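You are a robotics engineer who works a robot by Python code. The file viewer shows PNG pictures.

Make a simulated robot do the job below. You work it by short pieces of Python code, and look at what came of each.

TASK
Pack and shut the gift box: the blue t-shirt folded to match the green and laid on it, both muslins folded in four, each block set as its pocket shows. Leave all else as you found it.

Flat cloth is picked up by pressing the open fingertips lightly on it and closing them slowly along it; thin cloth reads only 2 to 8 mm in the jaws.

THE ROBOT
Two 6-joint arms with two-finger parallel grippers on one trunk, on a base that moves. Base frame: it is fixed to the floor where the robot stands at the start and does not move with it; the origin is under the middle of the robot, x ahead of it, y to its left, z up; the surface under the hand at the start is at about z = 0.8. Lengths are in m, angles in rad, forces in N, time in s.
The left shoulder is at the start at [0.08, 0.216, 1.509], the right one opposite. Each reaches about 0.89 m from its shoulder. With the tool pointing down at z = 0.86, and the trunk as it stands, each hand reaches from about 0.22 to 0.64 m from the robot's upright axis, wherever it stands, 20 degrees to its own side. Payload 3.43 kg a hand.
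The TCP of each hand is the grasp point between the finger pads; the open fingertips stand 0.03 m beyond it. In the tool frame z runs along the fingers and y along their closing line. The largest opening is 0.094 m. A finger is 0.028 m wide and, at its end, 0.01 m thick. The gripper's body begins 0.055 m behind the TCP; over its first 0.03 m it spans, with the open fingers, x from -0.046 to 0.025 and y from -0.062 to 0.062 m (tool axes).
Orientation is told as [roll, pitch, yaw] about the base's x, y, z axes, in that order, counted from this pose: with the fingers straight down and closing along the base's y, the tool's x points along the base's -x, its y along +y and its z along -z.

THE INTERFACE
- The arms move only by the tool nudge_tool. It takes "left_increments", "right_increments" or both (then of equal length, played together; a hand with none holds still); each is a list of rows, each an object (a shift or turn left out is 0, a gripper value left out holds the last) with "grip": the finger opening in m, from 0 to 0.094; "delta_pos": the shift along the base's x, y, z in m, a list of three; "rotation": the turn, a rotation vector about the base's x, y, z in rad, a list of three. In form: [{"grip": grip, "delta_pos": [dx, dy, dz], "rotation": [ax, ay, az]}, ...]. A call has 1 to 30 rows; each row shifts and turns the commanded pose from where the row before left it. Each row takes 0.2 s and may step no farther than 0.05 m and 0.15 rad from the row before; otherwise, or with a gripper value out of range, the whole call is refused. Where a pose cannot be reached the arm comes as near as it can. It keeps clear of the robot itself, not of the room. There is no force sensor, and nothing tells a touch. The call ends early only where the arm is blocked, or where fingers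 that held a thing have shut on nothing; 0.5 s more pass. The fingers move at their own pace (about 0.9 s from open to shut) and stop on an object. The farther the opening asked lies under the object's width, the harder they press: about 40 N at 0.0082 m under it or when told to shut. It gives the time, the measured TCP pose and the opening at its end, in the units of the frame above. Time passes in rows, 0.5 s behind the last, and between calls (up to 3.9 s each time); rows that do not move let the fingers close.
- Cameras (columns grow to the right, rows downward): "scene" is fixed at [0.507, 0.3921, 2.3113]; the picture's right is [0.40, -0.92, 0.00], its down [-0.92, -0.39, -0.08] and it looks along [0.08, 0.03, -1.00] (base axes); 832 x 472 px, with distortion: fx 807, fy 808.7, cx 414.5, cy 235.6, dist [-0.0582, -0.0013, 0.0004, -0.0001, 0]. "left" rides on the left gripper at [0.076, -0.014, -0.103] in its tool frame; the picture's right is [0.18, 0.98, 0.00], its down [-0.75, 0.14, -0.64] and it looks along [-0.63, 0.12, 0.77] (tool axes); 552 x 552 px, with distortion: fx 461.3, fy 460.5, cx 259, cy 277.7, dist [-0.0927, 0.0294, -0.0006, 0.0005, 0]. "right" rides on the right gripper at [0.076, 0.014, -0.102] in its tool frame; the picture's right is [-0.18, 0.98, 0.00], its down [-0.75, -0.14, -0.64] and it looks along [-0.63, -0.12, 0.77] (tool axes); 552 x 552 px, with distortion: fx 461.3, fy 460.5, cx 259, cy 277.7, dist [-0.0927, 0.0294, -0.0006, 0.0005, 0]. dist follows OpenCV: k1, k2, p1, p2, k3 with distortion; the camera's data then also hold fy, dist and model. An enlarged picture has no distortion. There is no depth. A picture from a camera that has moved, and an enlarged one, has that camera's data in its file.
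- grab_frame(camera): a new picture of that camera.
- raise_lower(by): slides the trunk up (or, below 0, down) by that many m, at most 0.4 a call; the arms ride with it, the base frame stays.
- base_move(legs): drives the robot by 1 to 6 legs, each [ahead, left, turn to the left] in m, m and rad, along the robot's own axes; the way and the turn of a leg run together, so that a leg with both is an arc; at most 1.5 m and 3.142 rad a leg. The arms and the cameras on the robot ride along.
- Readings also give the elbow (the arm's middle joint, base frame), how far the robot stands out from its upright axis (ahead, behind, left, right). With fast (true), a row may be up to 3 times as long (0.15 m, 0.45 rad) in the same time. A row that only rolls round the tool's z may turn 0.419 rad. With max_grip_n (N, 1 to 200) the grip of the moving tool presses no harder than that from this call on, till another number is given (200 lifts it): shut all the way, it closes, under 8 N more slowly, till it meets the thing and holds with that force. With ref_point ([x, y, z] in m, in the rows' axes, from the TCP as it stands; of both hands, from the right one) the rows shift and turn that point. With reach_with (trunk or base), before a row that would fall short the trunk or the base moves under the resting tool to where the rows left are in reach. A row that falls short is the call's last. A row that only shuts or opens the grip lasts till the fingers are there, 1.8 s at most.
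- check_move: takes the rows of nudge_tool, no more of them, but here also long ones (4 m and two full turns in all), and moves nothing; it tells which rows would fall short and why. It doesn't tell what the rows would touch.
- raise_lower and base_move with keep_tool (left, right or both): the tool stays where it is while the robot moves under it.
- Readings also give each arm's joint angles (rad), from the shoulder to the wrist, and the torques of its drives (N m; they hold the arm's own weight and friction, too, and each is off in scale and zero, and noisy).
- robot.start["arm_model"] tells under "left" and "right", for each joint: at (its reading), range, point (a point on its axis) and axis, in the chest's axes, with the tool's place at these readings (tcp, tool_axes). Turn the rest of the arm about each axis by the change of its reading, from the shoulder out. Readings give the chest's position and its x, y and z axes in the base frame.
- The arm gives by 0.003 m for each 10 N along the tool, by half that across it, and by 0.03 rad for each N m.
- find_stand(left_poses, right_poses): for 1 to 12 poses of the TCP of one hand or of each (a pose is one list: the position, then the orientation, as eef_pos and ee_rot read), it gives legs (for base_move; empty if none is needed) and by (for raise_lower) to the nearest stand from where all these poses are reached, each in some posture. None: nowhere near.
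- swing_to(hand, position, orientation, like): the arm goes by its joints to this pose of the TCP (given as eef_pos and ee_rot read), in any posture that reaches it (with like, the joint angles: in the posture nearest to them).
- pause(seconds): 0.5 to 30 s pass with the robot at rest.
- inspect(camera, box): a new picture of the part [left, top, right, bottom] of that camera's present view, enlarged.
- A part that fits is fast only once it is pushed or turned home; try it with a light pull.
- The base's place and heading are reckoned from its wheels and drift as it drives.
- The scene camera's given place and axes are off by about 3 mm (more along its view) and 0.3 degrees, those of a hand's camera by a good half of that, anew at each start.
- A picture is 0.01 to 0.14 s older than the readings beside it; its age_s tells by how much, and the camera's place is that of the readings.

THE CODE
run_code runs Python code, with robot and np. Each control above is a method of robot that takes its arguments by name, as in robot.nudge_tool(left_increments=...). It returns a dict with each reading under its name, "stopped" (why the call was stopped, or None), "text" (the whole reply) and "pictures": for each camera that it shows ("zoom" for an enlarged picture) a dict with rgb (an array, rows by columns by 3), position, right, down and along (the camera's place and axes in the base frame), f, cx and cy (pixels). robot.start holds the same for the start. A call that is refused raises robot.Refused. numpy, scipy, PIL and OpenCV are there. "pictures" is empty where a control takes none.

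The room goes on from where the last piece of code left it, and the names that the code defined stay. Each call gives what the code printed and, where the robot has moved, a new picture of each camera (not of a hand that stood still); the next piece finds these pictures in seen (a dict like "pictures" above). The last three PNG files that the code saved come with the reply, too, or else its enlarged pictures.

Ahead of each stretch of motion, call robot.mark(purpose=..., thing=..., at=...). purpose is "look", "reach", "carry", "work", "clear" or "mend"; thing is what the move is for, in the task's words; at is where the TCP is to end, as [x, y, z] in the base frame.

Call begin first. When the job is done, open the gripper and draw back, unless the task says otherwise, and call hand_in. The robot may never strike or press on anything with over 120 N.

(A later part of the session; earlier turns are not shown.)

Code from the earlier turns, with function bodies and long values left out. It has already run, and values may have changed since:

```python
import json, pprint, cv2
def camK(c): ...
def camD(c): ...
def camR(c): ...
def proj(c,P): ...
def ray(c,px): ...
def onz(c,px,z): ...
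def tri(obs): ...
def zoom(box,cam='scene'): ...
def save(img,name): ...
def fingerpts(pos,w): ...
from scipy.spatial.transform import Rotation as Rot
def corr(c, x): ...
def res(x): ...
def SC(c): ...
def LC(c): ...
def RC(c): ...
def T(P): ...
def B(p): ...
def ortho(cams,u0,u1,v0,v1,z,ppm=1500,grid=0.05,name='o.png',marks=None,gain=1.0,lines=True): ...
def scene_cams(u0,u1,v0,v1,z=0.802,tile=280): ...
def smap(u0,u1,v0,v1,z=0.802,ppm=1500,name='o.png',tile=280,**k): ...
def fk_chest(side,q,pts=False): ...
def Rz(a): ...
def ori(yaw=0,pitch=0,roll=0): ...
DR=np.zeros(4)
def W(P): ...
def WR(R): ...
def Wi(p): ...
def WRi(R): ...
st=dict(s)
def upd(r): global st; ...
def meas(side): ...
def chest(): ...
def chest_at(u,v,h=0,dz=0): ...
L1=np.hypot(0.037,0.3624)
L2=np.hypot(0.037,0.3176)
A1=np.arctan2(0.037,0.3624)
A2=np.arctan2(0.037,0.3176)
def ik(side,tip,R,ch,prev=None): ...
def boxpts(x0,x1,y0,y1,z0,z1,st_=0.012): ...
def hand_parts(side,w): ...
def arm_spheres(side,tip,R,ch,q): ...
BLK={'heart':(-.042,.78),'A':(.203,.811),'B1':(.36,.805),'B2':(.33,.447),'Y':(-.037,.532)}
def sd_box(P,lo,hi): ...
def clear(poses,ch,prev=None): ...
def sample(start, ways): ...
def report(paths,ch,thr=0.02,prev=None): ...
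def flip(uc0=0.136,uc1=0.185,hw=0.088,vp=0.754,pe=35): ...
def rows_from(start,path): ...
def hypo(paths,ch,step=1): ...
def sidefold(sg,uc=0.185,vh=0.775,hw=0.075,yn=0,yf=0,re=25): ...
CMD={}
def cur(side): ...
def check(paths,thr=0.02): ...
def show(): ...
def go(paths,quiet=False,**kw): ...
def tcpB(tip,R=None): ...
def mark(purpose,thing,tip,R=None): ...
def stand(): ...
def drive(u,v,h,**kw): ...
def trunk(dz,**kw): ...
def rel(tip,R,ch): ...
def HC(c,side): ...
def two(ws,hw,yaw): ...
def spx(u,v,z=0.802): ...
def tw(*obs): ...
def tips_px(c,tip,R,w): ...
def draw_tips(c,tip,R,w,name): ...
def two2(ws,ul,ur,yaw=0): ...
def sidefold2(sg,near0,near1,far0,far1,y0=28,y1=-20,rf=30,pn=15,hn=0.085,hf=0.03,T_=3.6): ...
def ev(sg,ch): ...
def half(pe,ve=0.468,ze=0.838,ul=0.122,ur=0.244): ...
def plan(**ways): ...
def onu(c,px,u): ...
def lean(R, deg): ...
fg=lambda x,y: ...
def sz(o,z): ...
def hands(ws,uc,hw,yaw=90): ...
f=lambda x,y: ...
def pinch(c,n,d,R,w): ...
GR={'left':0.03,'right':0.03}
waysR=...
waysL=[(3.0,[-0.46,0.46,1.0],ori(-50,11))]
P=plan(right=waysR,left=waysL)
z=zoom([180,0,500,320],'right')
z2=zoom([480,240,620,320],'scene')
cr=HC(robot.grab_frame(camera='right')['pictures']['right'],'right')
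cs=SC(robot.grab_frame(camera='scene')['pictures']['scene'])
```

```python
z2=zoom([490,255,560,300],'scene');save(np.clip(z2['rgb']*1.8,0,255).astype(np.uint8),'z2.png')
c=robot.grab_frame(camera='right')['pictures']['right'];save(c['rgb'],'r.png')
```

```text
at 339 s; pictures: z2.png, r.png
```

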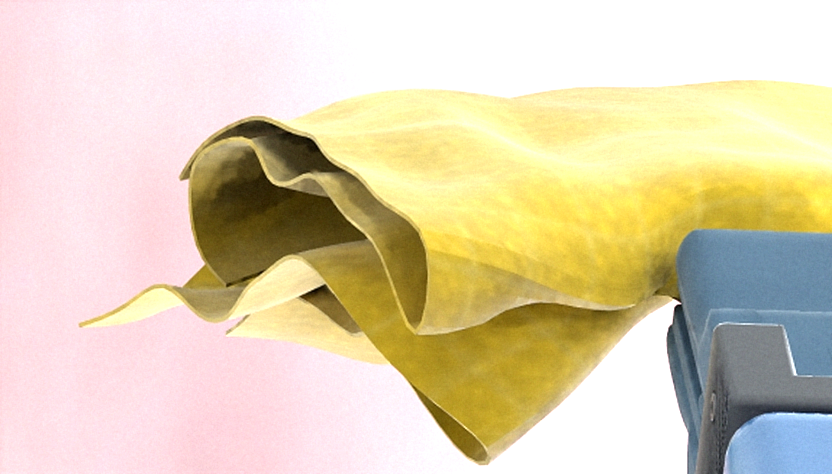

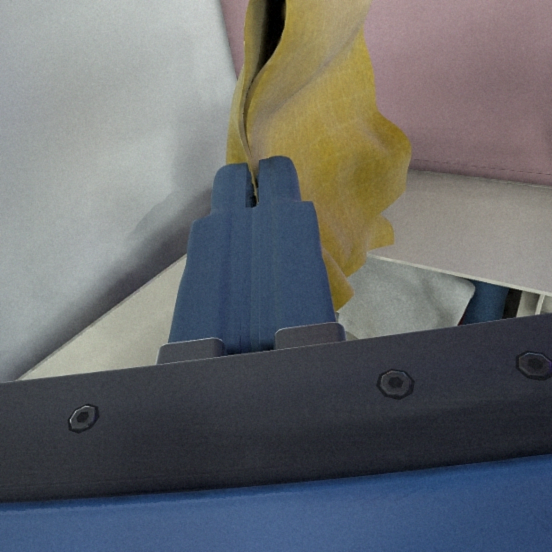

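```python
waysR=[(1.0,[-0.090,0.672,1.082],ori(90,37)),(2.0,[-0.190,0.708,1.070],ori(90,40)),(3.0,[-0.207,0.735,1.030],ori(90,42))]
P=plan(right=waysR)
if check(P):
    go(P)
    _=smap(-0.35,-0.08,0.58,0.84,z=0.95,ppm=3000,name='o.png',grid=0.02)
```

```text
({'l:ik': (0.078, 0)}, {'left': 0.0, 'right': 0.09})
right max step 0.028 0.016; every row is in reach
left tip [-0.4597  0.4611  0.9998] w 0.0295  err mm [ 0.3  1.1 -0.2] rot 0.004 tq [0.23, 5.26, -0.03, 6.58, 0.21, 0.15, 0.0]
right tip [-0.2051  0.7334  1.023 ] w 0.0022  err mm [ 1.9 -1.6 -7. ] rot 0.013 tq [-0.41, 21.58, -0.36, 12.2, -0.84, 0.45, 0.1]
t 342.0 stopped None
at 342 s; pictures: scene, right, o.png
```

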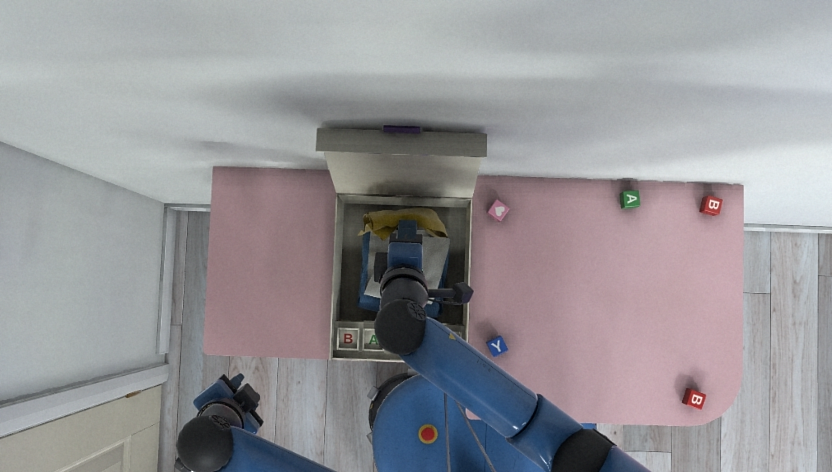

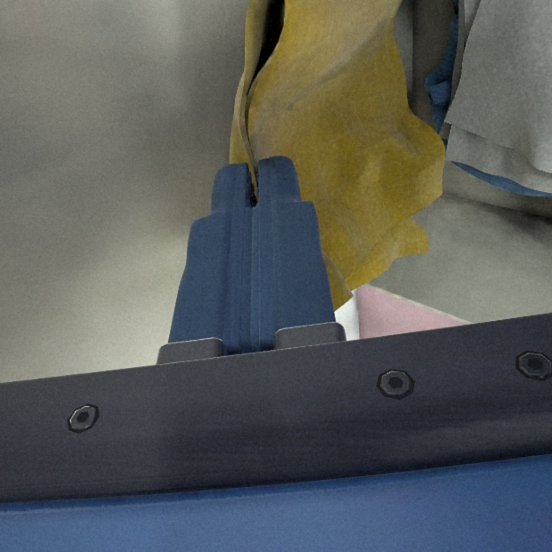

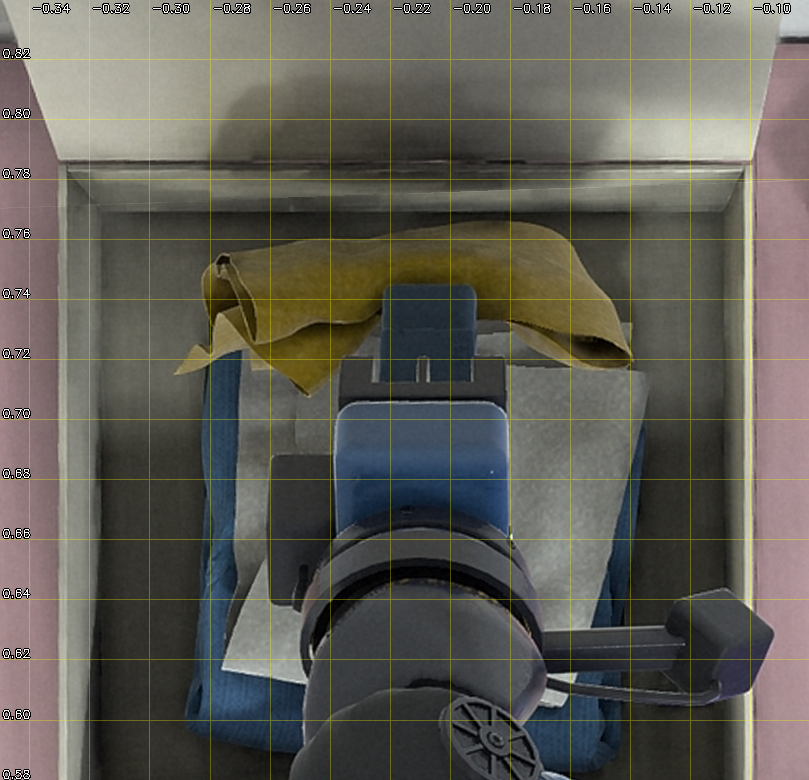

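```python
CMD.clear();GR['right']=0.0
waysR=[(0.8,[-0.209,0.754,0.996],ori(90,42)),(1.4,[-0.210,0.756,0.978],ori(90,42)),(2.0,[-0.211,0.738,0.966],ori(90,42)),(2.6,[-0.212,0.712,0.950],ori(90,41)),(3.4,[-0.213,0.670,0.922],ori(90,38)),(4.4,[-0.213,0.628,0.893],ori(90,29))]
P=plan(right=waysR)
if check(P):
    go(P)
    _=smap(-0.35,-0.08,0.55,0.82,z=0.885,ppm=3000,name='o.png',grid=0.02)
```

```text
({'l:ik': (0.081, 0)}, {'left': 0.0, 'right': 0.05})
right max step 0.013 0.039; right hand would fall short: row 13, 14, 15, 16, 17, 18, 19, 20, 21, 22 (row 13: the arm would meet the robot's body; short by 0.008 m and 0.0 rad; no clear posture reaches the last pose from here; it does with the base 0.0 m ahead and 0.1 to the left; it does with the tool turned by [0.087, 0.227, 0.087] rad about the base axes; with reach_with the robot looks for a place from which the rows are in reach)
at 342 s; pictures: scene
```

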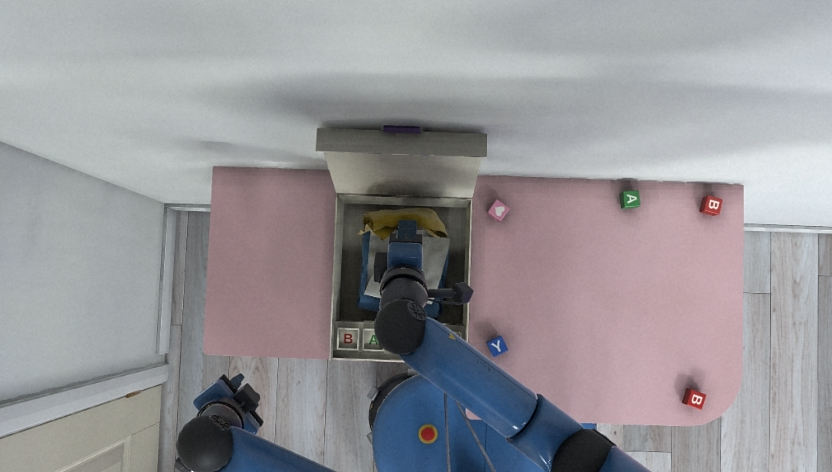

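```python
pts=[(0.8,[-0.209,0.754,0.996]),(1.4,[-0.210,0.756,0.978]),(2.0,[-0.211,0.738,0.966]),(2.6,[-0.212,0.712,0.950]),(3.4,[-0.213,0.670,0.922]),(4.4,[-0.213,0.628,0.893])]
for ps,rl in [((42,41,38,33,25,17),0),((42,41,38,34,28,22),0),((42,41,39,36,31,25),-4),((42,40,36,30,20,12),0)]:
    waysR=[(t,p,ori(90,pp,rl)) for (t,p),pp in zip(pts,ps)]
    P=plan(right=waysR);print(ps,rl);check(P)
```

```text
(42, 41, 38, 33, 25, 17) 0
({'l:ik': (0.081, 0)}, {'left': 0.0, 'right': 0.05})
right max step 0.012 0.036; right hand would fall short: row 20, 21, 22 (row 20: the arm would meet the robot's body; short by 0.007 m and 0.017 rad; no clear posture reaches the last pose from here; it does with the base 0.0 m ahead and 0.1 to the left; it does with the tool turned by [0.105, 0.244, 0.052] rad about the base axes; with reach_with the robot looks for a place from which the rows are in reach)
(42, 41, 38, 34, 28, 22) 0
({'l:ik': (0.081, 0)}, {'left': 0.0, 'right': 0.05})
right max step 0.012 0.027; right hand would fall short: row 17, 18, 19, 20, 21, 22 (row 17: the arm would meet the robot's body; short by 0.01 m and 0.017 rad; no clear posture reaches the last pose from here; it does with the base 0.0 m ahead and 0.1 to the left; it does with the tool turned by [0.087, 0.227, 0.07] rad about the base axes; with reach_with the robot looks for a place from which the rows are in reach)
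(42, 41, 39, 36, 31, 25) -4
({'l:ik': (0.081, 0)}, {'left': 0.0, 'right': 0.05})
right max step 0.012 0.025; right hand would fall short: row 17, 18, 19, 20, 21, 22 (row 17: the arm would meet the robot's body; short by 0.009 m and 0.017 rad; no clear posture reaches the last pose from here; it does with the base 0.0 m ahead and 0.1 to the left; it does with the tool turned by [-0.105, 0.244, 0.017] rad about the base axes; with reach_with the robot looks for a place from which the rows are in reach)
(42, 40, 36, 30, 20, 12) 0
({'l:ik': (0.081, 0)}, {'left': 0.0, 'right': 0.05})
right max step 0.012 0.047; every row is in reach
at 342 s; pictures: scene
```

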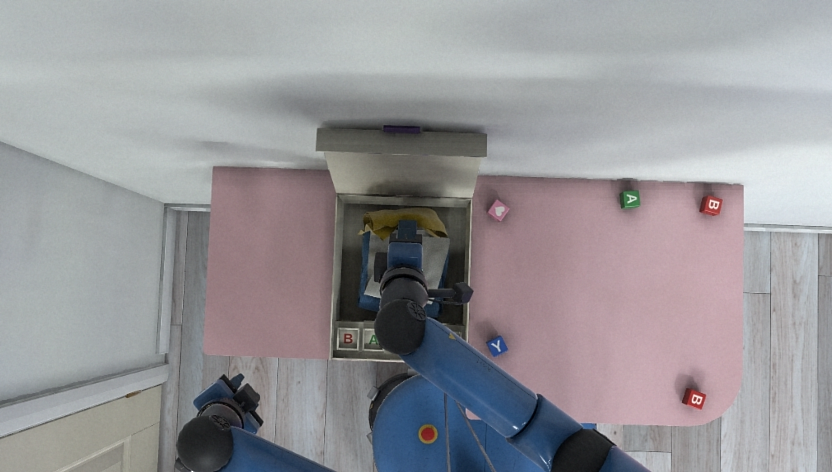

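```python
import re
def fkq(side,q,ch):
    # tip,R for joint values (my simple model)
    sg=1 if side=='left' else -1
    yaw=sg*q[0];q2=q[1];q4=q[3]
    a1=q2+A1; a2=q2+q4-A2
    w=Rz(yaw)@np.array([L1*np.sin(a1)+L2*np.sin(a2),0,-L1*np.cos(a1)-L2*np.cos(a2)])
    el=Rz(yaw)@np.array([L1*np.sin(a1),0,-L1*np.cos(a1)])+np.array([0.0797,sg*0.2157,0])
    return ch[0]+ch[1]@(w+np.array([0.0797,sg*0.2157,0])),el
print(L1,L2,A1,A2)
ch=chest()
q=np.array(st['right_joint angles']);w_,el=fkq('right',q,ch);t,R=meas('right');print(w_,t-0.235*R[:,2],el)
def firstfail(side,path):
    t=robot.check_move(**{side+'_increments':rows_from(meas(side),path)})['text']
    if t.startswith('every'): return None,t
    m=re.search(r'\(row (\d+): ([^;]*);',t);return int(m.group(1))-1,m.group(2)
res=[]
for yaw in (-0.5,-0.7,-0.9,-1.1,-1.3,-1.5):
  for q4 in (1.2,1.6,2.0):
    qs=[np.array([yaw,q2,0,q4,0,0,0]) for q2 in np.linspace(0.75,-0.5,26)]
    path=[]
    for qq in qs:
        w_,el=fkq('right',qq,ch)
        Rr=Rz(-yaw)@ori(45,35)
        path.append((w_+0.235*Rr[:,2],Rr,0.0))
    i,why=firstfail('right',path)
    if i is not None: print(yaw,q4,i,why,np.round(qs[i][1],2),np.round(fkq('right',qs[i],ch)[1],3))
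    else: print(yaw,q4,'ok')
```

```text
0.3642839002755955 0.31974796324605415 0.10174458504582115 0.1159759525351431
[-0.2058  0.5783  1.1996] [-0.2059  0.5783  1.1995] [ 0.1886 -0.0592 -0.3104]
-0.5 1.2 ok
-0.5 1.6 ok
-0.5 2.0 0 joint 5 at its end (1 is at the shoulder) 0.75 [ 0.32  -0.084 -0.24 ]
-0.7 1.2 ok
-0.7 1.6 ok
-0.7 2.0 0 joint 5 at its end (1 is at the shoulder) 0.75 [ 0.289 -0.039 -0.24 ]
-0.9 1.2 ok
-0.9 1.6 ok
-0.9 2.0 0 joint 5 at its end (1 is at the shoulder) 0.75 [ 0.25  -0.001 -0.24 ]
-1.1 1.2 0 the arm would meet the robot's body 0.75 [ 0.204  0.029 -0.24 ]
-1.1 1.6 0 the arm would meet the robot's body 0.75 [ 0.204  0.029 -0.24 ]
-1.1 2.0 0 the arm would meet the robot's body 0.75 [ 0.204  0.029 -0.24 ]
-1.3 1.2 0 the arm would meet the robot's body 0.75 [ 0.153  0.048 -0.24 ]
-1.3 1.6 0 the arm would meet the robot's body 0.75 [ 0.153  0.048 -0.24 ]
-1.3 2.0 0 the arm would meet the robot's body 0.75 [ 0.153  0.048 -0.24 ]
-1.5 1.2 0 the arm would meet the robot's body 0.75 [ 0.099  0.058 -0.24 ]
-1.5 1.6 0 the arm would meet the robot's body 0.75 [ 0.099  0.058 -0.24 ]
-1.5 2.0 0 the arm would meet the robot's body 0.75 [ 0.099  0.058 -0.24 ]
at 342 s; pictures: scene
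```

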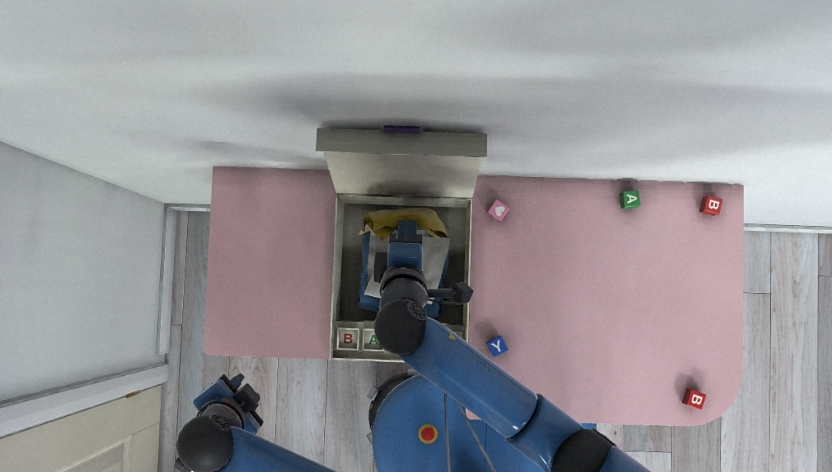

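```python
for q2,q4 in [(-0.1,1.9),(0.1,1.6),(0.3,1.4),(0.5,1.2),(0.7,1.0),(0.9,0.8)]:
    qs=[np.array([y,q2,0,q4,0,0,0]) for y in np.linspace(-0.9,-1.19,30)]
    path=[]
    for qq in qs:
        w_,el=fkq('right',qq,ch)
        Rr=Rz(-qq[0])@ori(45,25)
        path.append((w_+0.235*Rr[:,2],Rr,0.0))
    i,why=firstfail('right',path)
    print(q2,q4,i,why,None if i is None else np.round(qs[i][0],3))
```

```text
-0.1 1.9 16 the arm would meet the robot's body -1.06
0.1 1.6 10 the arm would meet the robot's body -1.0
0.3 1.4 10 the arm would meet the robot's body -1.0
0.5 1.2 10 the arm would meet the robot's body -1.0
0.7 1.0 10 the arm would meet the robot's body -1.0
0.9 0.8 5 the arm would meet the robot's body -0.95
at 342 s; pictures: scene
```

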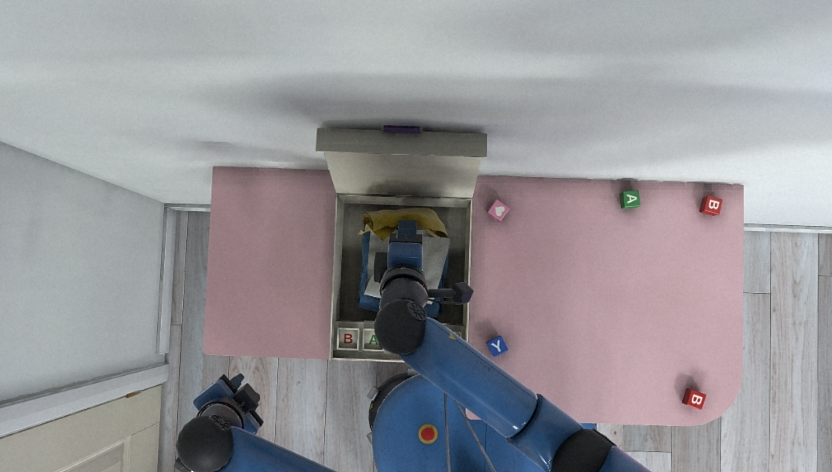

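```python
PK={'B1':-0.3045,'A':-0.260,'B2':-0.2155,'Y':-0.171,'heart':-0.1263}
BY={'heart':-35,'A':6,'B1':-12,'B2':-17,'Y':118}
BLK.update({'heart':(-0.044,0.780),'A':(0.203,0.810),'B1':(0.357,0.804)})
print(np.round(lean(ori(0),15)[:,2],3),np.round(ori(0,15)[:,2],3))
def worst(tip,R,w,ch,skip=()):
    o,q=clear({'right':(np.array(tip),R,w)},ch)
    o={k:v for k,v in o.items() if k.split(':')[1] not in skip+('tipz','ik','body')}
    k=min(o,key=o.get);return k,round(o[k],4)
ch=chest_at(-0.06,0.21,22,-0.02)
for b in ('A','B1'):
    for l in (10,15,20,25): print(b,l,worst([*BLK[b],0.816],lean(ori(BY[b]),l),0.05,ch,(b,)))
for y in (-35,-55,55):
  for l in (-10,0,10,20):
    for r in (0,10,20):
        R=lean(ori(y),l); R=R@Rot.from_rotvec([np.radians(r),0,0]).as_matrix()
        print('heart',y,l,r,np.round(R[:,2],2),worst([*BLK['heart'],0.818],R,0.045,ch,('heart',)))
```

```text
[ 0.    -0.259 -0.966] [ 0.     0.259 -0.966]
A 10 ('r:wall', -0.0486)
A 15 ('r:wall', -0.0686)
A 20 ('r:wall', -0.0777)
A 25 ('r:wall', -0.0819)
B1 10 ('r:wall', -0.0314)
B1 15 ('r:wall', -0.0384)
B1 20 ('r:wall', -0.0478)
B1 25 ('r:wall', -0.0569)
heart -35 -10 0 [ 0.1   0.14 -0.98] ('r:boxR', -0.0024)
heart -35 -10 10 [ 0.24  0.04 -0.97] ('r:lid1', -0.0239)
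heart -35 -10 20 [ 0.37 -0.06 -0.93] ('r:lid1', -0.0451)
heart -35 0 0 [ 0.  0. -1.] ('r:boxR', -0.0018)
heart -35 0 10 [ 0.14 -0.1  -0.98] ('r:lid2', -0.0304)
heart -35 0 20 [ 0.28 -0.2  -0.94] ('r:lid2', -0.0628)
heart -35 10 0 [-0.1  -0.14 -0.98] ('r:wall', -0.0115)
heart -35 10 10 [ 0.04 -0.24 -0.97] ('r:wall', -0.0344)
heart -35 10 20 [ 0.19 -0.33 -0.93] ('r:wall', -0.0458)
heart -35 20 0 [-0.2  -0.28 -0.94] ('r:wall', -0.0439)
heart -35 20 10 [-0.05 -0.38 -0.93] ('r:wall', -0.0605)
heart -35 20 20 [ 0.1  -0.46 -0.88] ('r:wall', -0.0595)
heart -55 -10 0 [ 0.14  0.1  -0.98] ('r:lid1', -0.0088)
heart -55 -10 10 [ 0.24 -0.04 -0.97] ('r:lid1', -0.0412)
heart -55 -10 20 [ 0.33 -0.19 -0.93] ('r:lid2', -0.0636)
heart -55 0 0 [ 0.  0. -1.] ('r:lid1', 0.0008)
heart -55 0 10 [ 0.1  -0.14 -0.98] ('r:lid2', -0.0203)
heart -55 0 20 [ 0.2  -0.28 -0.94] ('r:lid2', -0.0418)
heart -55 10 0 [-0.14 -0.1  -0.98] ('r:wall', -0.0015)
heart -55 10 10 [-0.04 -0.24 -0.97] ('r:wall', -0.0346)
heart -55 10 20 [ 0.06 -0.37 -0.93] ('r:wall', -0.0561)
heart -55 20 0 [-0.28 -0.2  -0.94] ('r:wall', -0.0242)
heart -55 20 10 [-0.18 -0.34 -0.93] ('r:wall', -0.0569)
heart -55 20 20 [-0.07 -0.46 -0.88] ('r:wall', -0.0659)
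heart 55 -10 0 [-0.14  0.1  -0.98] ('r:boxR', 0.0173)
heart 55 -10 10 [-0.04  0.24 -0.97] ('r:boxR', 0.0079)
heart 55 -10 20 [ 0.06  0.37 -0.93] ('r:boxR', -0.002)
heart 55 0 0 [ 0.  0. -1.] ('r:lid1', 0.0009)
heart 55 0 10 [ 0.1   0.14 -0.98] ('r:boxR', -0.0021)
heart 55 0 20 [ 0.2   0.28 -0.94] ('r:boxR', -0.0023)
heart 55 10 0 [ 0.14 -0.1  -0.98] ('r:lid2', -0.0304)
heart 55 10 10 [ 0.24  0.04 -0.97] ('r:lid1', -0.0232)
heart 55 10 20 [ 0.33  0.19 -0.93] ('r:boxR', -0.0062)
heart 55 20 0 [ 0.28 -0.2  -0.94] ('r:lid2', -0.0628)
heart 55 20 10 [ 0.38 -0.05 -0.93] ('r:lid1', -0.0427)
heart 55 20 20 [ 0.46  0.1  -0.88] ('r:lid1', -0.0209)
at 342 s; pictures: none, as the robot has not moved
```

```python
def tilt(R,r): return R@Rot.from_rotvec([np.radians(r),0,0]).as_matrix()
for b in ('A','B1'):
    for l in (-10,-15,-20,-25): print(b,l,worst([*BLK[b],0.816],lean(ori(BY[b]),l),0.05,ch,(b,)))
for y in (-25,-35,-45):
  for l in (-10,-5,0):
    print('heart',y,l,[(r,worst([*BLK['heart'],0.818],tilt(lean(ori(y),l),r),0.045,ch,('heart',))) for r in (-4,-7,-10)])
LN={'heart':-5,'A':-20,'B1':-18,'B2':0,'Y':0}
poses=[([-0.210,0.756,0.978],ori(90,42)),([-0.207,0.733,1.023],ori(90,42)),([-0.213,0.670,0.922],ori(90,38)),([-0.213,0.605,0.893],ori(90,27))]
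for b in BY:
    R=lean(ori(BY[b]),LN[b]); 
    if b=='heart':R=tilt(R,-8)
    poses+=[([*BLK[b],0.814],R),([*BLK[b],0.90],R)]
    R=lean(ori(90),LN[b]); poses+=[([PK[b],0.5386,0.905],R),([PK[b],0.5386,0.97],R)]
out=[]
for u in np.arange(-0.14,0.06,0.02):
  for v in (0.16,0.18,0.2,0.22):
    for h in (5,10,15,20,25,30):
      for dz in (-0.02,-0.05,-0.08,-0.12):
        c_=chest_at(u,v,h,dz);m=9;wh=None
        for i,(t,R) in enumerate(poses):
            q,mg,j=ik('right',t,R,c_)
            e=q[3]-A1-A2
            mg=min(mg,q[0]+0.97,(e-0.35) if mg>0 else mg)
            if mg<m:m=mg;wh=(i,j)
        front=v+0.10*np.cos(np.radians(h))+0.14*np.sin(np.radians(h))
        out.append((round(m,3),round(u,2),v,h,dz,round(0.395-front,3),wh))
out.sort(key=lambda x:-x[0])
for o in [o for o in out if o[5]>0.04][:25]:print(o)
```

```text
A -10 ('r:wall', 0.0058)
A -15 ('r:wall', 0.0143)
A -20 ('r:wall', 0.0223)
A -25 ('r:wall', 0.0227)
B1 -10 ('r:wall', 0.0105)
B1 -15 ('r:wall', 0.0189)
B1 -20 ('r:wall', 0.0249)
B1 -25 ('r:wall', 0.0253)
heart -25 -10 [(-4, ('r:boxR', -0.0013)), (-7, ('r:boxR', -0.0004)), (-10, ('r:boxR', -0.0016))]
heart -25 -5 [(-4, ('r:boxR', -0.0006)), (-7, ('r:boxR', 0.0036)), (-10, ('r:boxR', 0.0071))]
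heart -25 0 [(-4, ('r:boxR', 0.0026)), (-7, ('r:boxR', 0.0068)), (-10, ('r:boxR', 0.0112))]
heart -35 -10 [(-4, ('r:boxR', -0.0019)), (-7, ('r:boxR', -0.0023)), (-10, ('r:boxR', -0.0007))]
heart -35 -5 [(-4, ('r:boxR', -0.0017)), (-7, ('r:boxR', 0.002)), (-10, ('r:boxR', 0.0037))]
heart -35 0 [(-4, ('r:boxR', 0.0027)), (-7, ('r:boxR', 0.0065)), (-10, ('r:boxR', 0.0104))]
heart -45 -10 [(-4, ('r:boxR', -0.0006)), (-7, ('r:boxR', -0.0017)), (-10, ('r:boxR', -0.0005))]
heart -45 -5 [(-4, ('r:boxR', -0.0014)), (-7, ('r:boxR', 0.002)), (-10, ('r:boxR', 0.0029))]
heart -45 0 [(-4, ('r:lid1', 0.0027)), (-7, ('r:lid1', 0.0065)), (-10, ('r:boxR', 0.0109))]
(np.float64(0.128), np.float64(0.02), 0.16, 20, -0.02, np.float64(0.093), (23, 5))
(np.float64(0.126), np.float64(0.04), 0.16, 25, -0.02, np.float64(0.085), (23, 5))
(np.float64(0.125), np.float64(0.04), 0.18, 20, -0.02, np.float64(0.073), (3, 5))
(np.float64(0.118), np.float64(0.02), 0.18, 20, -0.02, np.float64(0.073), (23, 5))
(np.float64(0.117), np.float64(0.04), 0.18, 25, -0.02, np.float64(0.065), (23, 5))
(np.float64(0.115), np.float64(-0.02), 0.16, 15, -0.02, np.float64(0.102), (23, 5))
(np.float64(0.112), np.float64(0.0), 0.16, 20, -0.02, np.float64(0.093), (23, 5))
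(np.float64(0.11), np.float64(0.02), 0.16, 25, -0.02, np.float64(0.085), (23, 5))
(np.float64(0.109), np.float64(0.04), 0.2, 25, -0.02, np.float64(0.045), (23, 5))
(np.float64(0.108), np.float64(0.04), 0.16, 30, -0.02, np.float64(0.078), (23, 5))
(np.float64(0.105), np.float64(-0.02), 0.18, 15, -0.02, np.float64(0.082), (23, 5))
(np.float64(0.103), np.float64(0.0), 0.18, 20, -0.02, np.float64(0.073), (23, 5))
(np.float64(0.102), np.float64(0.02), 0.18, 25, -0.02, np.float64(0.065), (23, 5))
(np.float64(0.101), np.float64(-0.04), 0.16, 15, -0.02, np.float64(0.102), (23, 5))
(np.float64(0.1), np.float64(0.04), 0.18, 30, -0.02, np.float64(0.058), (23, 5))
(np.float64(0.099), np.float64(-0.02), 0.16, 20, -0.02, np.float64(0.093), (23, 5))
(np.float64(0.099), np.float64(0.02), 0.2, 20, -0.02, np.float64(0.053), (3, 5))
(np.float64(0.097), np.float64(0.0), 0.16, 25, -0.02, np.float64(0.085), (23, 5))
(np.float64(0.096), np.float64(0.0), 0.2, 20, -0.02, np.float64(0.053), (23, 5))
(np.float64(0.095), np.float64(-0.06), 0.18, 10, -0.02, np.float64(0.092), (23, 5))
(np.float64(0.095), np.float64(0.0), 0.18, 15, -0.02, np.float64(0.082), (3, 5))
(np.float64(0.095), np.float64(0.02), 0.16, 30, -0.02, np.float64(0.078), (23, 5))
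(np.float64(0.095), np.float64(0.02), 0.2, 25, -0.02, np.float64(0.045), (23, 5))
(np.float64(0.093), np.float64(-0.04), 0.18, 15, -0.02, np.float64(0.082), (23, 5))
(np.float64(0.091), np.float64(-0.02), 0.18, 20, -0.02, np.float64(0.073), (23, 5))
at 342 s; pictures: none, as the robot has not moved
```

```python
ch2=chest_at(-0.003,0.19,20,-0.02)
pts=[(0.8,[-0.209,0.754,0.996]),(1.4,[-0.210,0.756,0.978]),(2.0,[-0.211,0.738,0.966]),(2.6,[-0.212,0.712,0.950]),(3.4,[-0.213,0.670,0.922]),(4.4,[-0.213,0.628,0.893])]
waysR=[(t,p,ori(90,pp)) for (t,p),pp in zip(pts,(42,42,42,41,38,29))]+[(5.4,[-0.213,0.603,0.895],ori(90,27))]
P=plan(right=waysR)
print(hypo(P,ch2));print(report(P,ch2))
s0=stand()
mark('carry','yellow muslin',[-0.213,0.63,0.893],ori(90,29))
r=upd(robot.base_move(legs=[[0,0,float(np.radians(20))]],keep_tool='right'));CMD.clear();print(np.round(stand(),4),r['stopped']);show()
```

```text
every row is in reach
({'r:shelf': (0.01, 26)}, {'right': 0.04})
[-0.003   0.1952 19.8384 -0.0212] None
left tip [-0.5231  0.2908  0.9989] w 0.0295  tq [-0.44, 5.9, -0.03, 6.33, 0.14, 0.23, 0.04]
right tip [-0.2039  0.7336  1.0227] w 0.0022  tq [0.41, 18.06, -0.61, 11.43, -0.8, 0.34, 0.13]
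t 345.6 stopped None
at 346 s; pictures: scene, left
```

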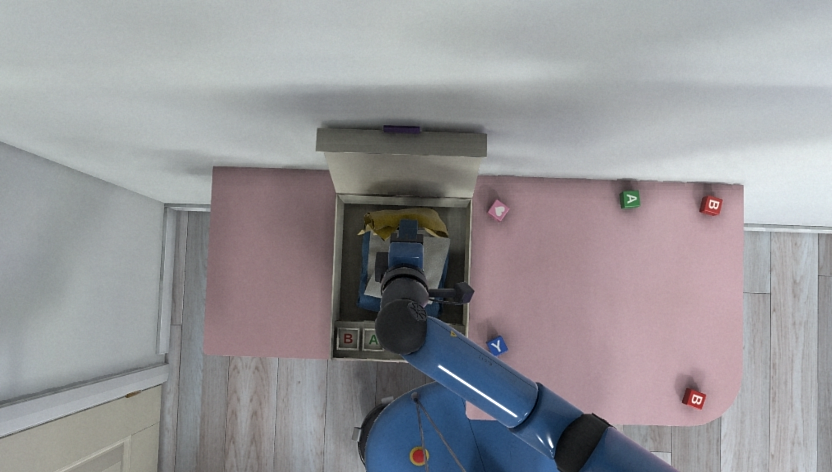

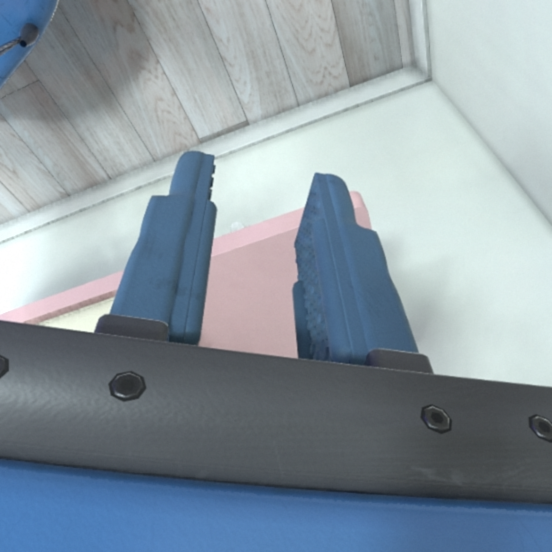

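```python
GR['right']=0.0
waysR=[(t,p,ori(90,pp)) for (t,p),pp in zip(pts,(42,42,42,41,38,29))]
P=plan(right=waysR)
if check(P):
    go(P)
    _=smap(-0.35,-0.08,0.55,0.82,z=0.885,ppm=3000,name='o.png',grid=0.02)
```

```text
({'l:ik': (0.086, 0)}, {'left': 0.0, 'right': 0.04})
right max step 0.013 0.039; every row is in reach
left tip [-0.523   0.2914  0.9989] w 0.0295  tq [0.11, 5.5, -0.05, 6.62, 0.2, 0.15, 0.0]
right tip [-0.2133  0.6293  0.8942] w 0.0022  err mm [-0.3  1.3  1.2] rot 0.003 tq [-0.25, 15.09, -0.53, 11.77, -0.54, 0.05, 0.09]
t 351.7 stopped None
at 352 s; pictures: scene, right, o.png
```

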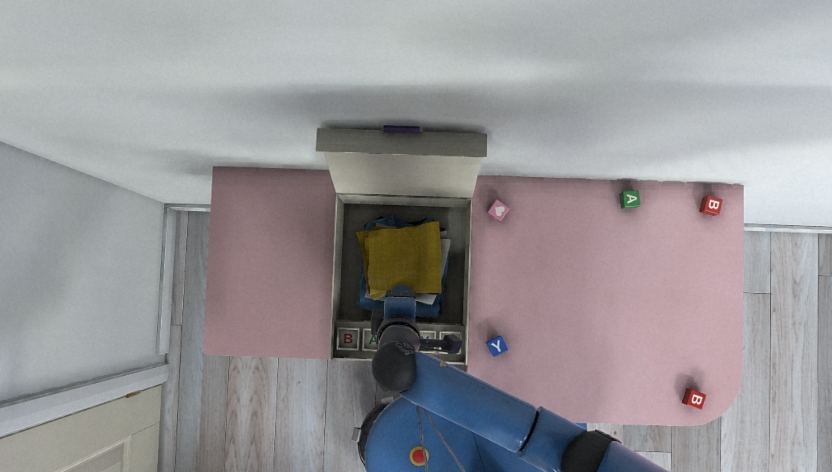

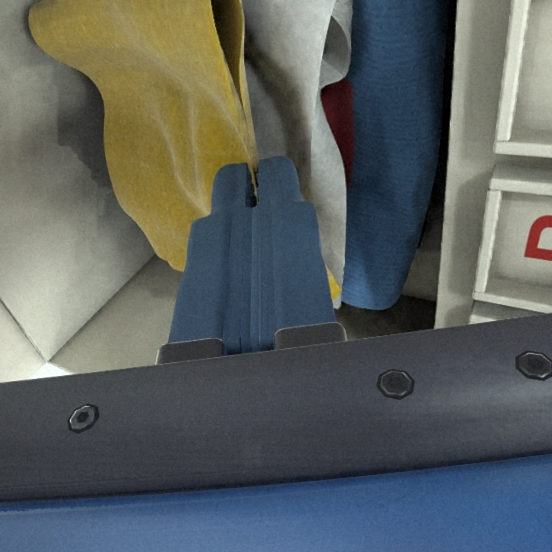

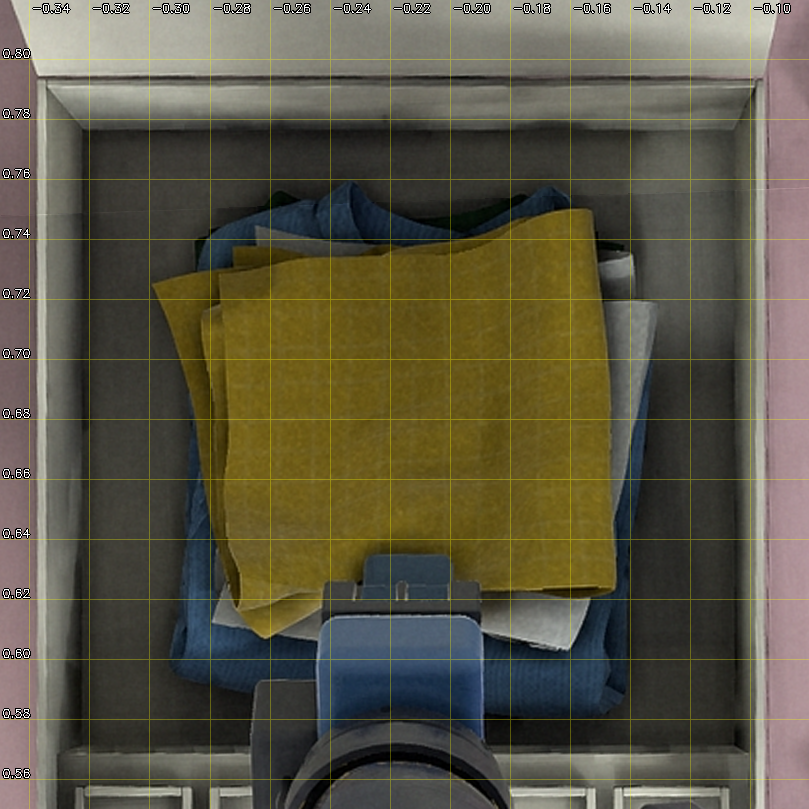

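```python
waysR=[(0.4,[-0.213,0.626,0.890],ori(90,28),0.0),(1.2,[-0.213,0.620,0.891],ori(90,26),0.020),(2.0,[-0.213,0.606,0.896],ori(90,20),0.022),(2.6,[-0.210,0.596,0.925],ori(90,14),0.026),(3.6,[-0.170,0.560,0.975],ori(92,2),0.045)]
P=plan(right=waysR)
if check(P):
    mark('clear','yellow muslin',waysR[-1][1],waysR[-1][2])
    go(P)
    _=smap(-0.35,-0.08,0.55,0.82,z=0.885,ppm=3000,name='o.png',grid=0.02)
```

```text
({'l:ik': (0.086, 0), 'r:ik': (0.098, 17), 'r:shelf': (0.004, 9)}, {'left': 0.0, 'right': 0.07})
right max step 0.017 0.05; every row is in reach
left tip [-0.523   0.2914  0.9989] w 0.0295  tq [0.06, 5.34, 0.0, 6.69, 0.19, 0.16, -0.01]
right tip [-0.1703  0.561   0.9761] w 0.045  err mm [-0.3  1.   1.1] rot 0.006 tq [-0.55, 15.16, 0.34, 10.85, 0.09, -0.18, 0.07]
t 355.9 stopped None
at 356 s; pictures: scene, right, o.png
```

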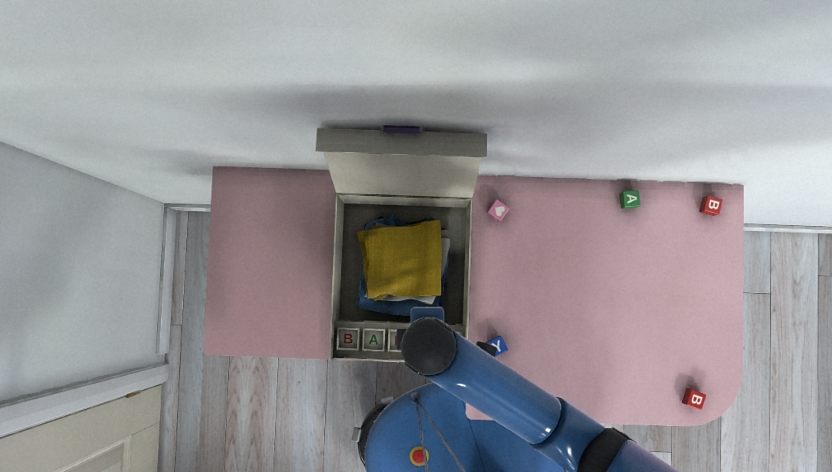

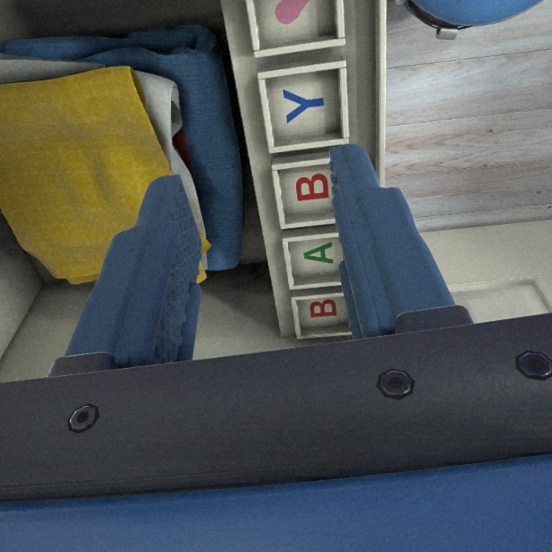

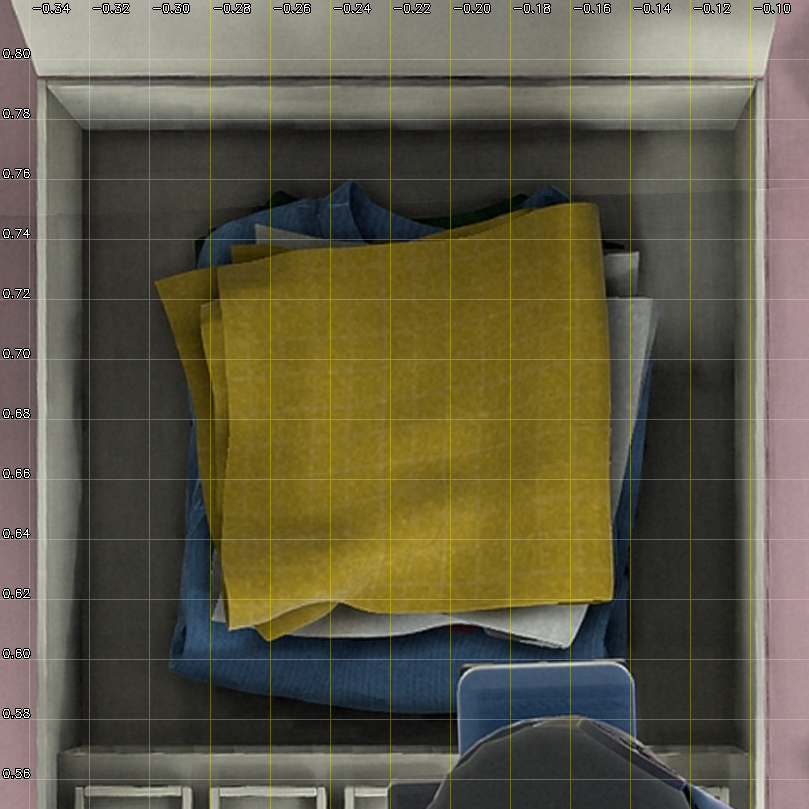

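```python
cP=HC(seen['right'],'right'); rawP=seen['right']
zP=[zoom(b,'right') for b in ([220,0,400,180],[240,150,420,330],[240,200,400,360])]
zPc=[HC(z,'right') for z in zP]
_=ortho([cP]+zPc,-0.34,-0.09,0.495,0.585,0.901,ppm=5000,grid=0.01,name='h.png',lines=False)
cs=SC(seen['scene'])
z=SC(zoom([340,200,470,320],'scene'))
def px_of(c,u,v,zz): return proj(c,B(np.array([[u,v,zz]])))[0]
print('near right corner',tw((z,px_of(z,-0.146,0.620,0.885)),(cP,(131,67))))
print('near left corner',tw((z,px_of(z,-0.274,0.610,0.885)),(cP,(206,240))))
print('far left corner',tw((z,px_of(z,-0.298,0.726,0.885)),(cP,(60,279))))
zz=zoom([0,20,280,300],'right');save(zz['rgb'],'z.png')
```

```text
near right corner (array([-0.1459,  0.62  ,  0.8836]), array([0., 0.]))
near left corner (array([-0.2748,  0.6131,  0.85  ]), array([0.0034, 0.0034]))
far left corner (array([-0.2973,  0.7324,  0.8506]), array([0.005, 0.005]))
at 356 s; pictures: h.png, z.png
```

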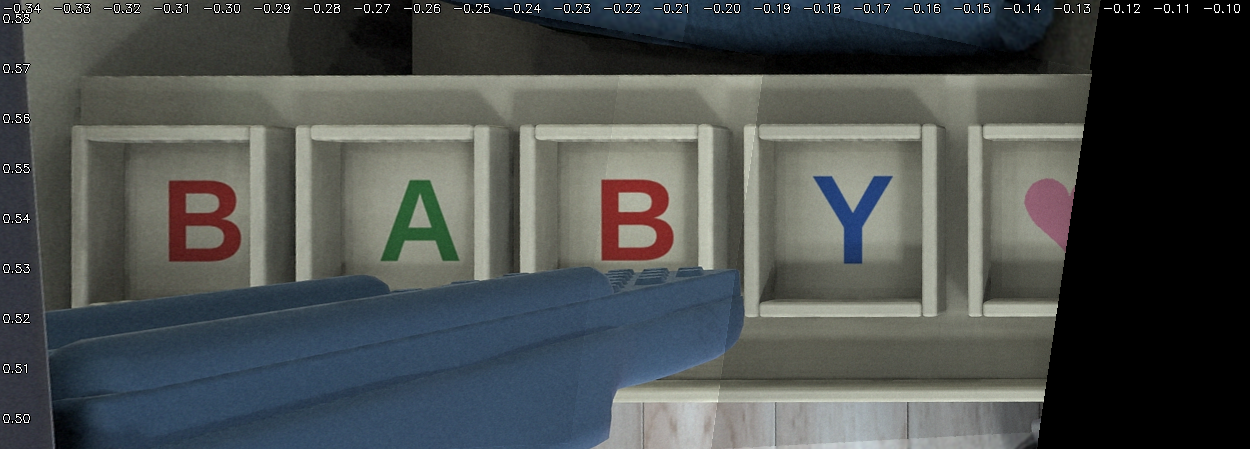

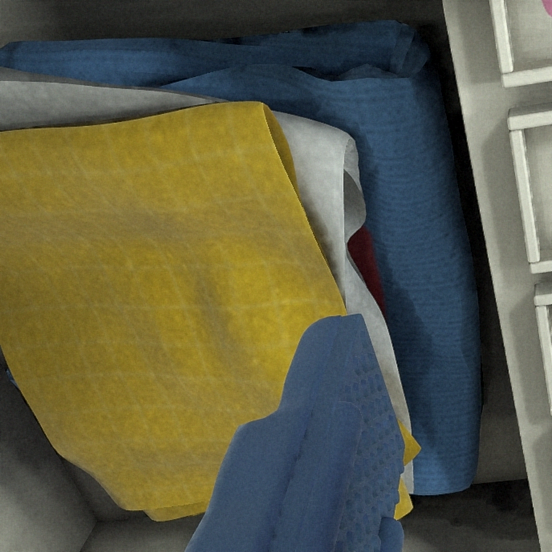

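```python
def blockmap(c,name=None,z=0.8315,r=0.03,cams=None,ppm=8000):
    if cams is None:
        p=px_of(SC(seen['scene']),c[0],c[1],z)
        cams=[SC(zoom([p[0]-40,p[1]-23,p[0]+40,p[1]+23],'scene'))]
    return ortho(cams,c[0]-r,c[0]+r,c[1]-r,c[1]+r,z,ppm,grid=0.01,name=name)
ims=[]
for b in ('heart','A','B1','B2','Y'):
    ims.append(blockmap(BLK[b],ppm=6000)[:360,:360])
ims=[np.pad(i,((0,360-i.shape[0]),(0,360-i.shape[1]),(0,0))) for i in ims]
save(np.vstack([np.hstack(ims[:3]),np.hstack(ims[3:]+[ims[0]*0])]),'o.png')
```

```text
at 356 s; pictures: o.png
```

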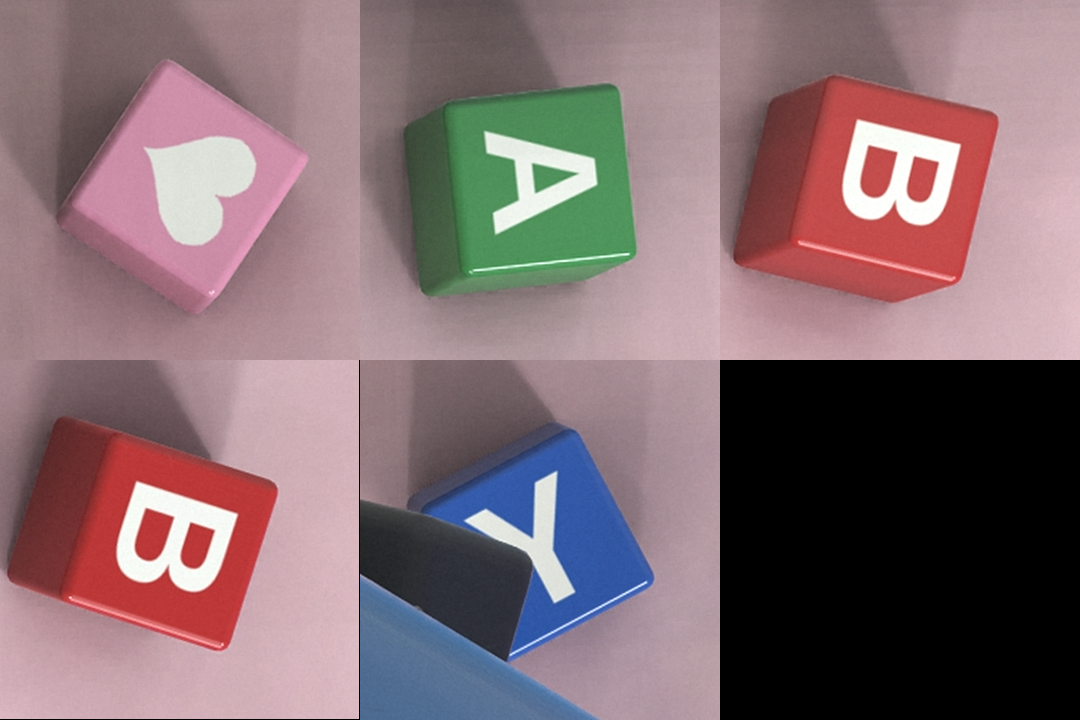

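```python
from scipy.optimize import least_squares
from scipy.spatial import ConvexHull
from scipy.ndimage import map_coordinates, gaussian_filter
import itertools
SGN=np.array(list(itertools.product((-1,1),repeat=3)),float)
def fpx(c): return c['f']
def cube_samples(c,pos,R,s,r,n=12):
    C=pos+(SGN*(s/2-r))@R.T;px=proj(c,B(C));h=ConvexHull(px).vertices;out=[]
    for a,b in zip(h,np.roll(h,-1)):
        d=px[b]-px[a];L=np.linalg.norm(d)
        if L<6: continue
        nr=np.array([d[1],-d[0]])/L
        if nr@(px[a]-px.mean(0))<0: nr=-nr
        for t in np.linspace(0.08,0.92,n): out.append((SGN[a]*(1-t)+SGN[b]*t,nr,(a,b)))
    return out
def cube_pts(c,pos,R,s,r,S,N):
    X=B(pos+(S*(s/2-r))@R.T);dep=np.linalg.norm(X-c['position'],axis=1)
    return proj(c,X)+N*(fpx(c)*r/dep)[:,None],dep
def edge_search(c,P,N,k,sig):
    if '_g' not in c or c.get('_gs')!=sig: c['_g']=np.stack([gaussian_filter(c['rgb'][...,i].astype(float),sig) for i in range(3)],-1);c['_gs']=sig
    t=np.arange(-k-1,k+1.01,0.5);Q=P[:,None]+N[:,None]*t[None,:,None]
    V=np.stack([map_coordinates(c['_g'][...,i],[Q[...,1],Q[...,0]],order=1,mode='nearest') for i in range(3)],-1)
    G=np.linalg.norm(V[:,2:]-V[:,:-2],axis=2);tt=t[1:-1];G=G*np.exp(-0.5*(tt/(1.5*k))**2)
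    j=np.clip(G.argmax(1),1,G.shape[1]-2);i=np.arange(len(P));a,b,d=G[i,j-1],G[i,j],G[i,j+1]
    off=tt[j]+0.5*np.clip(0.5*(a-d)/np.minimum(a-2*b+d,-1e-9),-1,1)
    h,w=c['rgb'].shape[:2];ok=(P[:,0]>k)&(P[:,0]<w-k)&(P[:,1]>k)&(P[:,1]<h-k)&(b>2.0)
    return P+N*off[:,None],ok
def fit_cube(cams,model,x0,rngs=(0.003,0.0015,0.0008),r=0.0015,mask=None,name=None,prior=None,sig=1.2):
    x=np.array(x0,float)
    for rg in rngs:
        data=[]
        for c in cams:
            pos,R,s=model(x);sm=cube_samples(c,pos,R,s,r);S=np.array([a[0] for a in sm]);N=np.array([a[1] for a in sm])
            P,dep=cube_pts(c,pos,R,s,r,S,N);sc=fpx(c)/dep.mean()
            E,ok=edge_search(c,P,N,max(2,int(rg*sc)),sig)
            if mask is not None: ok&=mask(c,P,S)
            data.append((c,S[ok],N[ok],E[ok],sc))
        def res(x):
            pos,R,s=model(x)
            o=[((cube_pts(c,pos,R,s,r,S,N)[0]-E)*N).sum(1)/sc*1000 for c,S,N,E,sc in data]
            if prior is not None:o.append(prior(x))
            return np.concatenate(o)
        sol=least_squares(res,x,loss='cauchy',f_scale=0.15,x_scale='jac');x=sol.x
    rr=res(x)
    ims=[]
    for c,S,N,E,sc in data:
        im=c['rgb'].copy();pos,R,s=model(x)
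        sm=cube_samples(c,pos,R,s,r,20);P=cube_pts(c,pos,R,s,r,np.array([a[0] for a in sm]),np.array([a[1] for a in sm]))[0]
        for p in P: cv2.circle(im,(int(round(p[0])),int(round(p[1]))),1,(255,255,0),-1)
        for p in E: cv2.circle(im,(int(round(p[0])),int(round(p[1]))),2,(0,255,255),1)
        ims.append(im)
    if name:
        H=max(i.shape[0] for i in ims);save(np.hstack([np.pad(i,((0,H-i.shape[0]),(0,0),(0,0))) for i in ims]),name)
    return x,float(np.median(np.abs(rr))),float((np.abs(rr)<0.3).mean()),ims
def on_table(x): return np.array([x[0],x[1],0.8018+x[3]/2]),Rz(np.radians(x[2])),x[3]
BF={};ims=[]
for b in ('heart','A','B1','B2','Y'):
    p=px_of(SC(seen['scene']),*BLK[b],0.82)
    c=SC(zoom([p[0]-40,p[1]-23,p[0]+40,p[1]+23],'scene'))
    x,e,fr,im=fit_cube([c],on_table,[*BLK[b],BY[b],0.030],rngs=(0.004,0.002,0.001,0.0008));BF[b]=x;ims.append(im[0][57:417,236:596])
    print(b,np.round(x,4),round(e,3),round(fr,2))
save(np.vstack([np.hstack(ims[:3]),np.hstack(ims[3:]+[ims[0]*0])]),'o.png')
```

```text
heart [ -0.0419   0.7799 -35.8945   0.0293] 0.129 0.65
A [0.2033 0.81   6.5329 0.0298] 0.035 0.97
B1 [  0.3564   0.8042 -13.0996   0.0298] 0.069 1.0
B2 [  0.3286   0.4467 -18.0024   0.03  ] 0.063 0.82
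Y [ -0.0376   0.5313 116.2334   0.0292] 0.127 0.78
at 356 s; pictures: o.png
```

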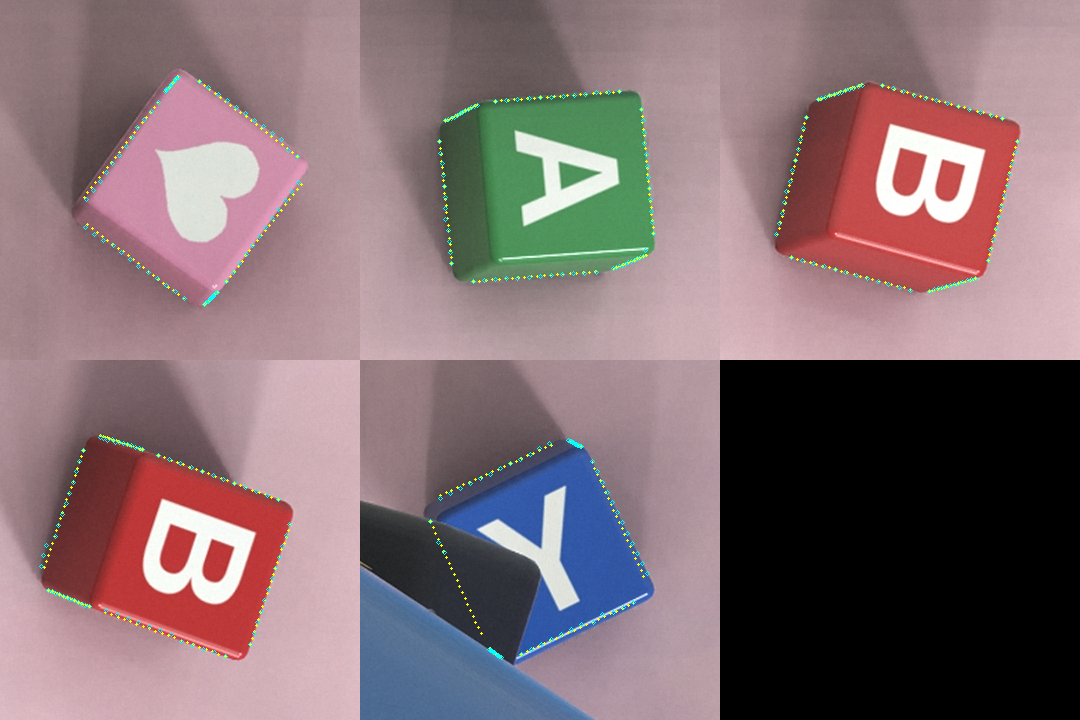

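```python
DR[:2]+=[0.0003,-0.0013];CMD.clear();GR['right']=0.045
for b in BF: BLK[b]=tuple(BF[b][:2]);BY[b]=BF[b][2]
BLK['heart']=(-0.0423,0.7801)
RY=lean(ori(116.3),-3)
hov=np.array([*BLK['Y'],0.815])-0.045*RY[:,2]
waysR=[(0.9,[-0.085,0.543,0.966],lean(ori(103),-2),0.05),(1.5,[-0.036,0.534,0.930],lean(ori(113),-3),0.052),(2.4,hov,RY,0.052)]
P=plan(right=waysR)
if check(P):
    mark('reach','Y block',[*BLK['Y'],0.815],RY)
    go(P)
```

```text
({'l:ik': (0.086, 0), 'r:ik': (0.086, 2), 'r:body': (0.013, 11)}, {'left': 0.0, 'right': 0.11})
right max step 0.025 0.069; every row is in reach
left tip [-0.5227  0.2901  0.9989] w 0.0295  tq [0.17, 5.42, -0.04, 6.57, 0.21, 0.12, 0.0]
right tip [-0.0351  0.5319  0.8597] w 0.0511  err mm [ 0.4 -0.5 -0.2] rot 0.004 tq [-0.14, 5.79, -0.25, 10.5, 0.22, -0.16, 0.02]
t 358.8 stopped None
at 359 s; pictures: scene, right
```

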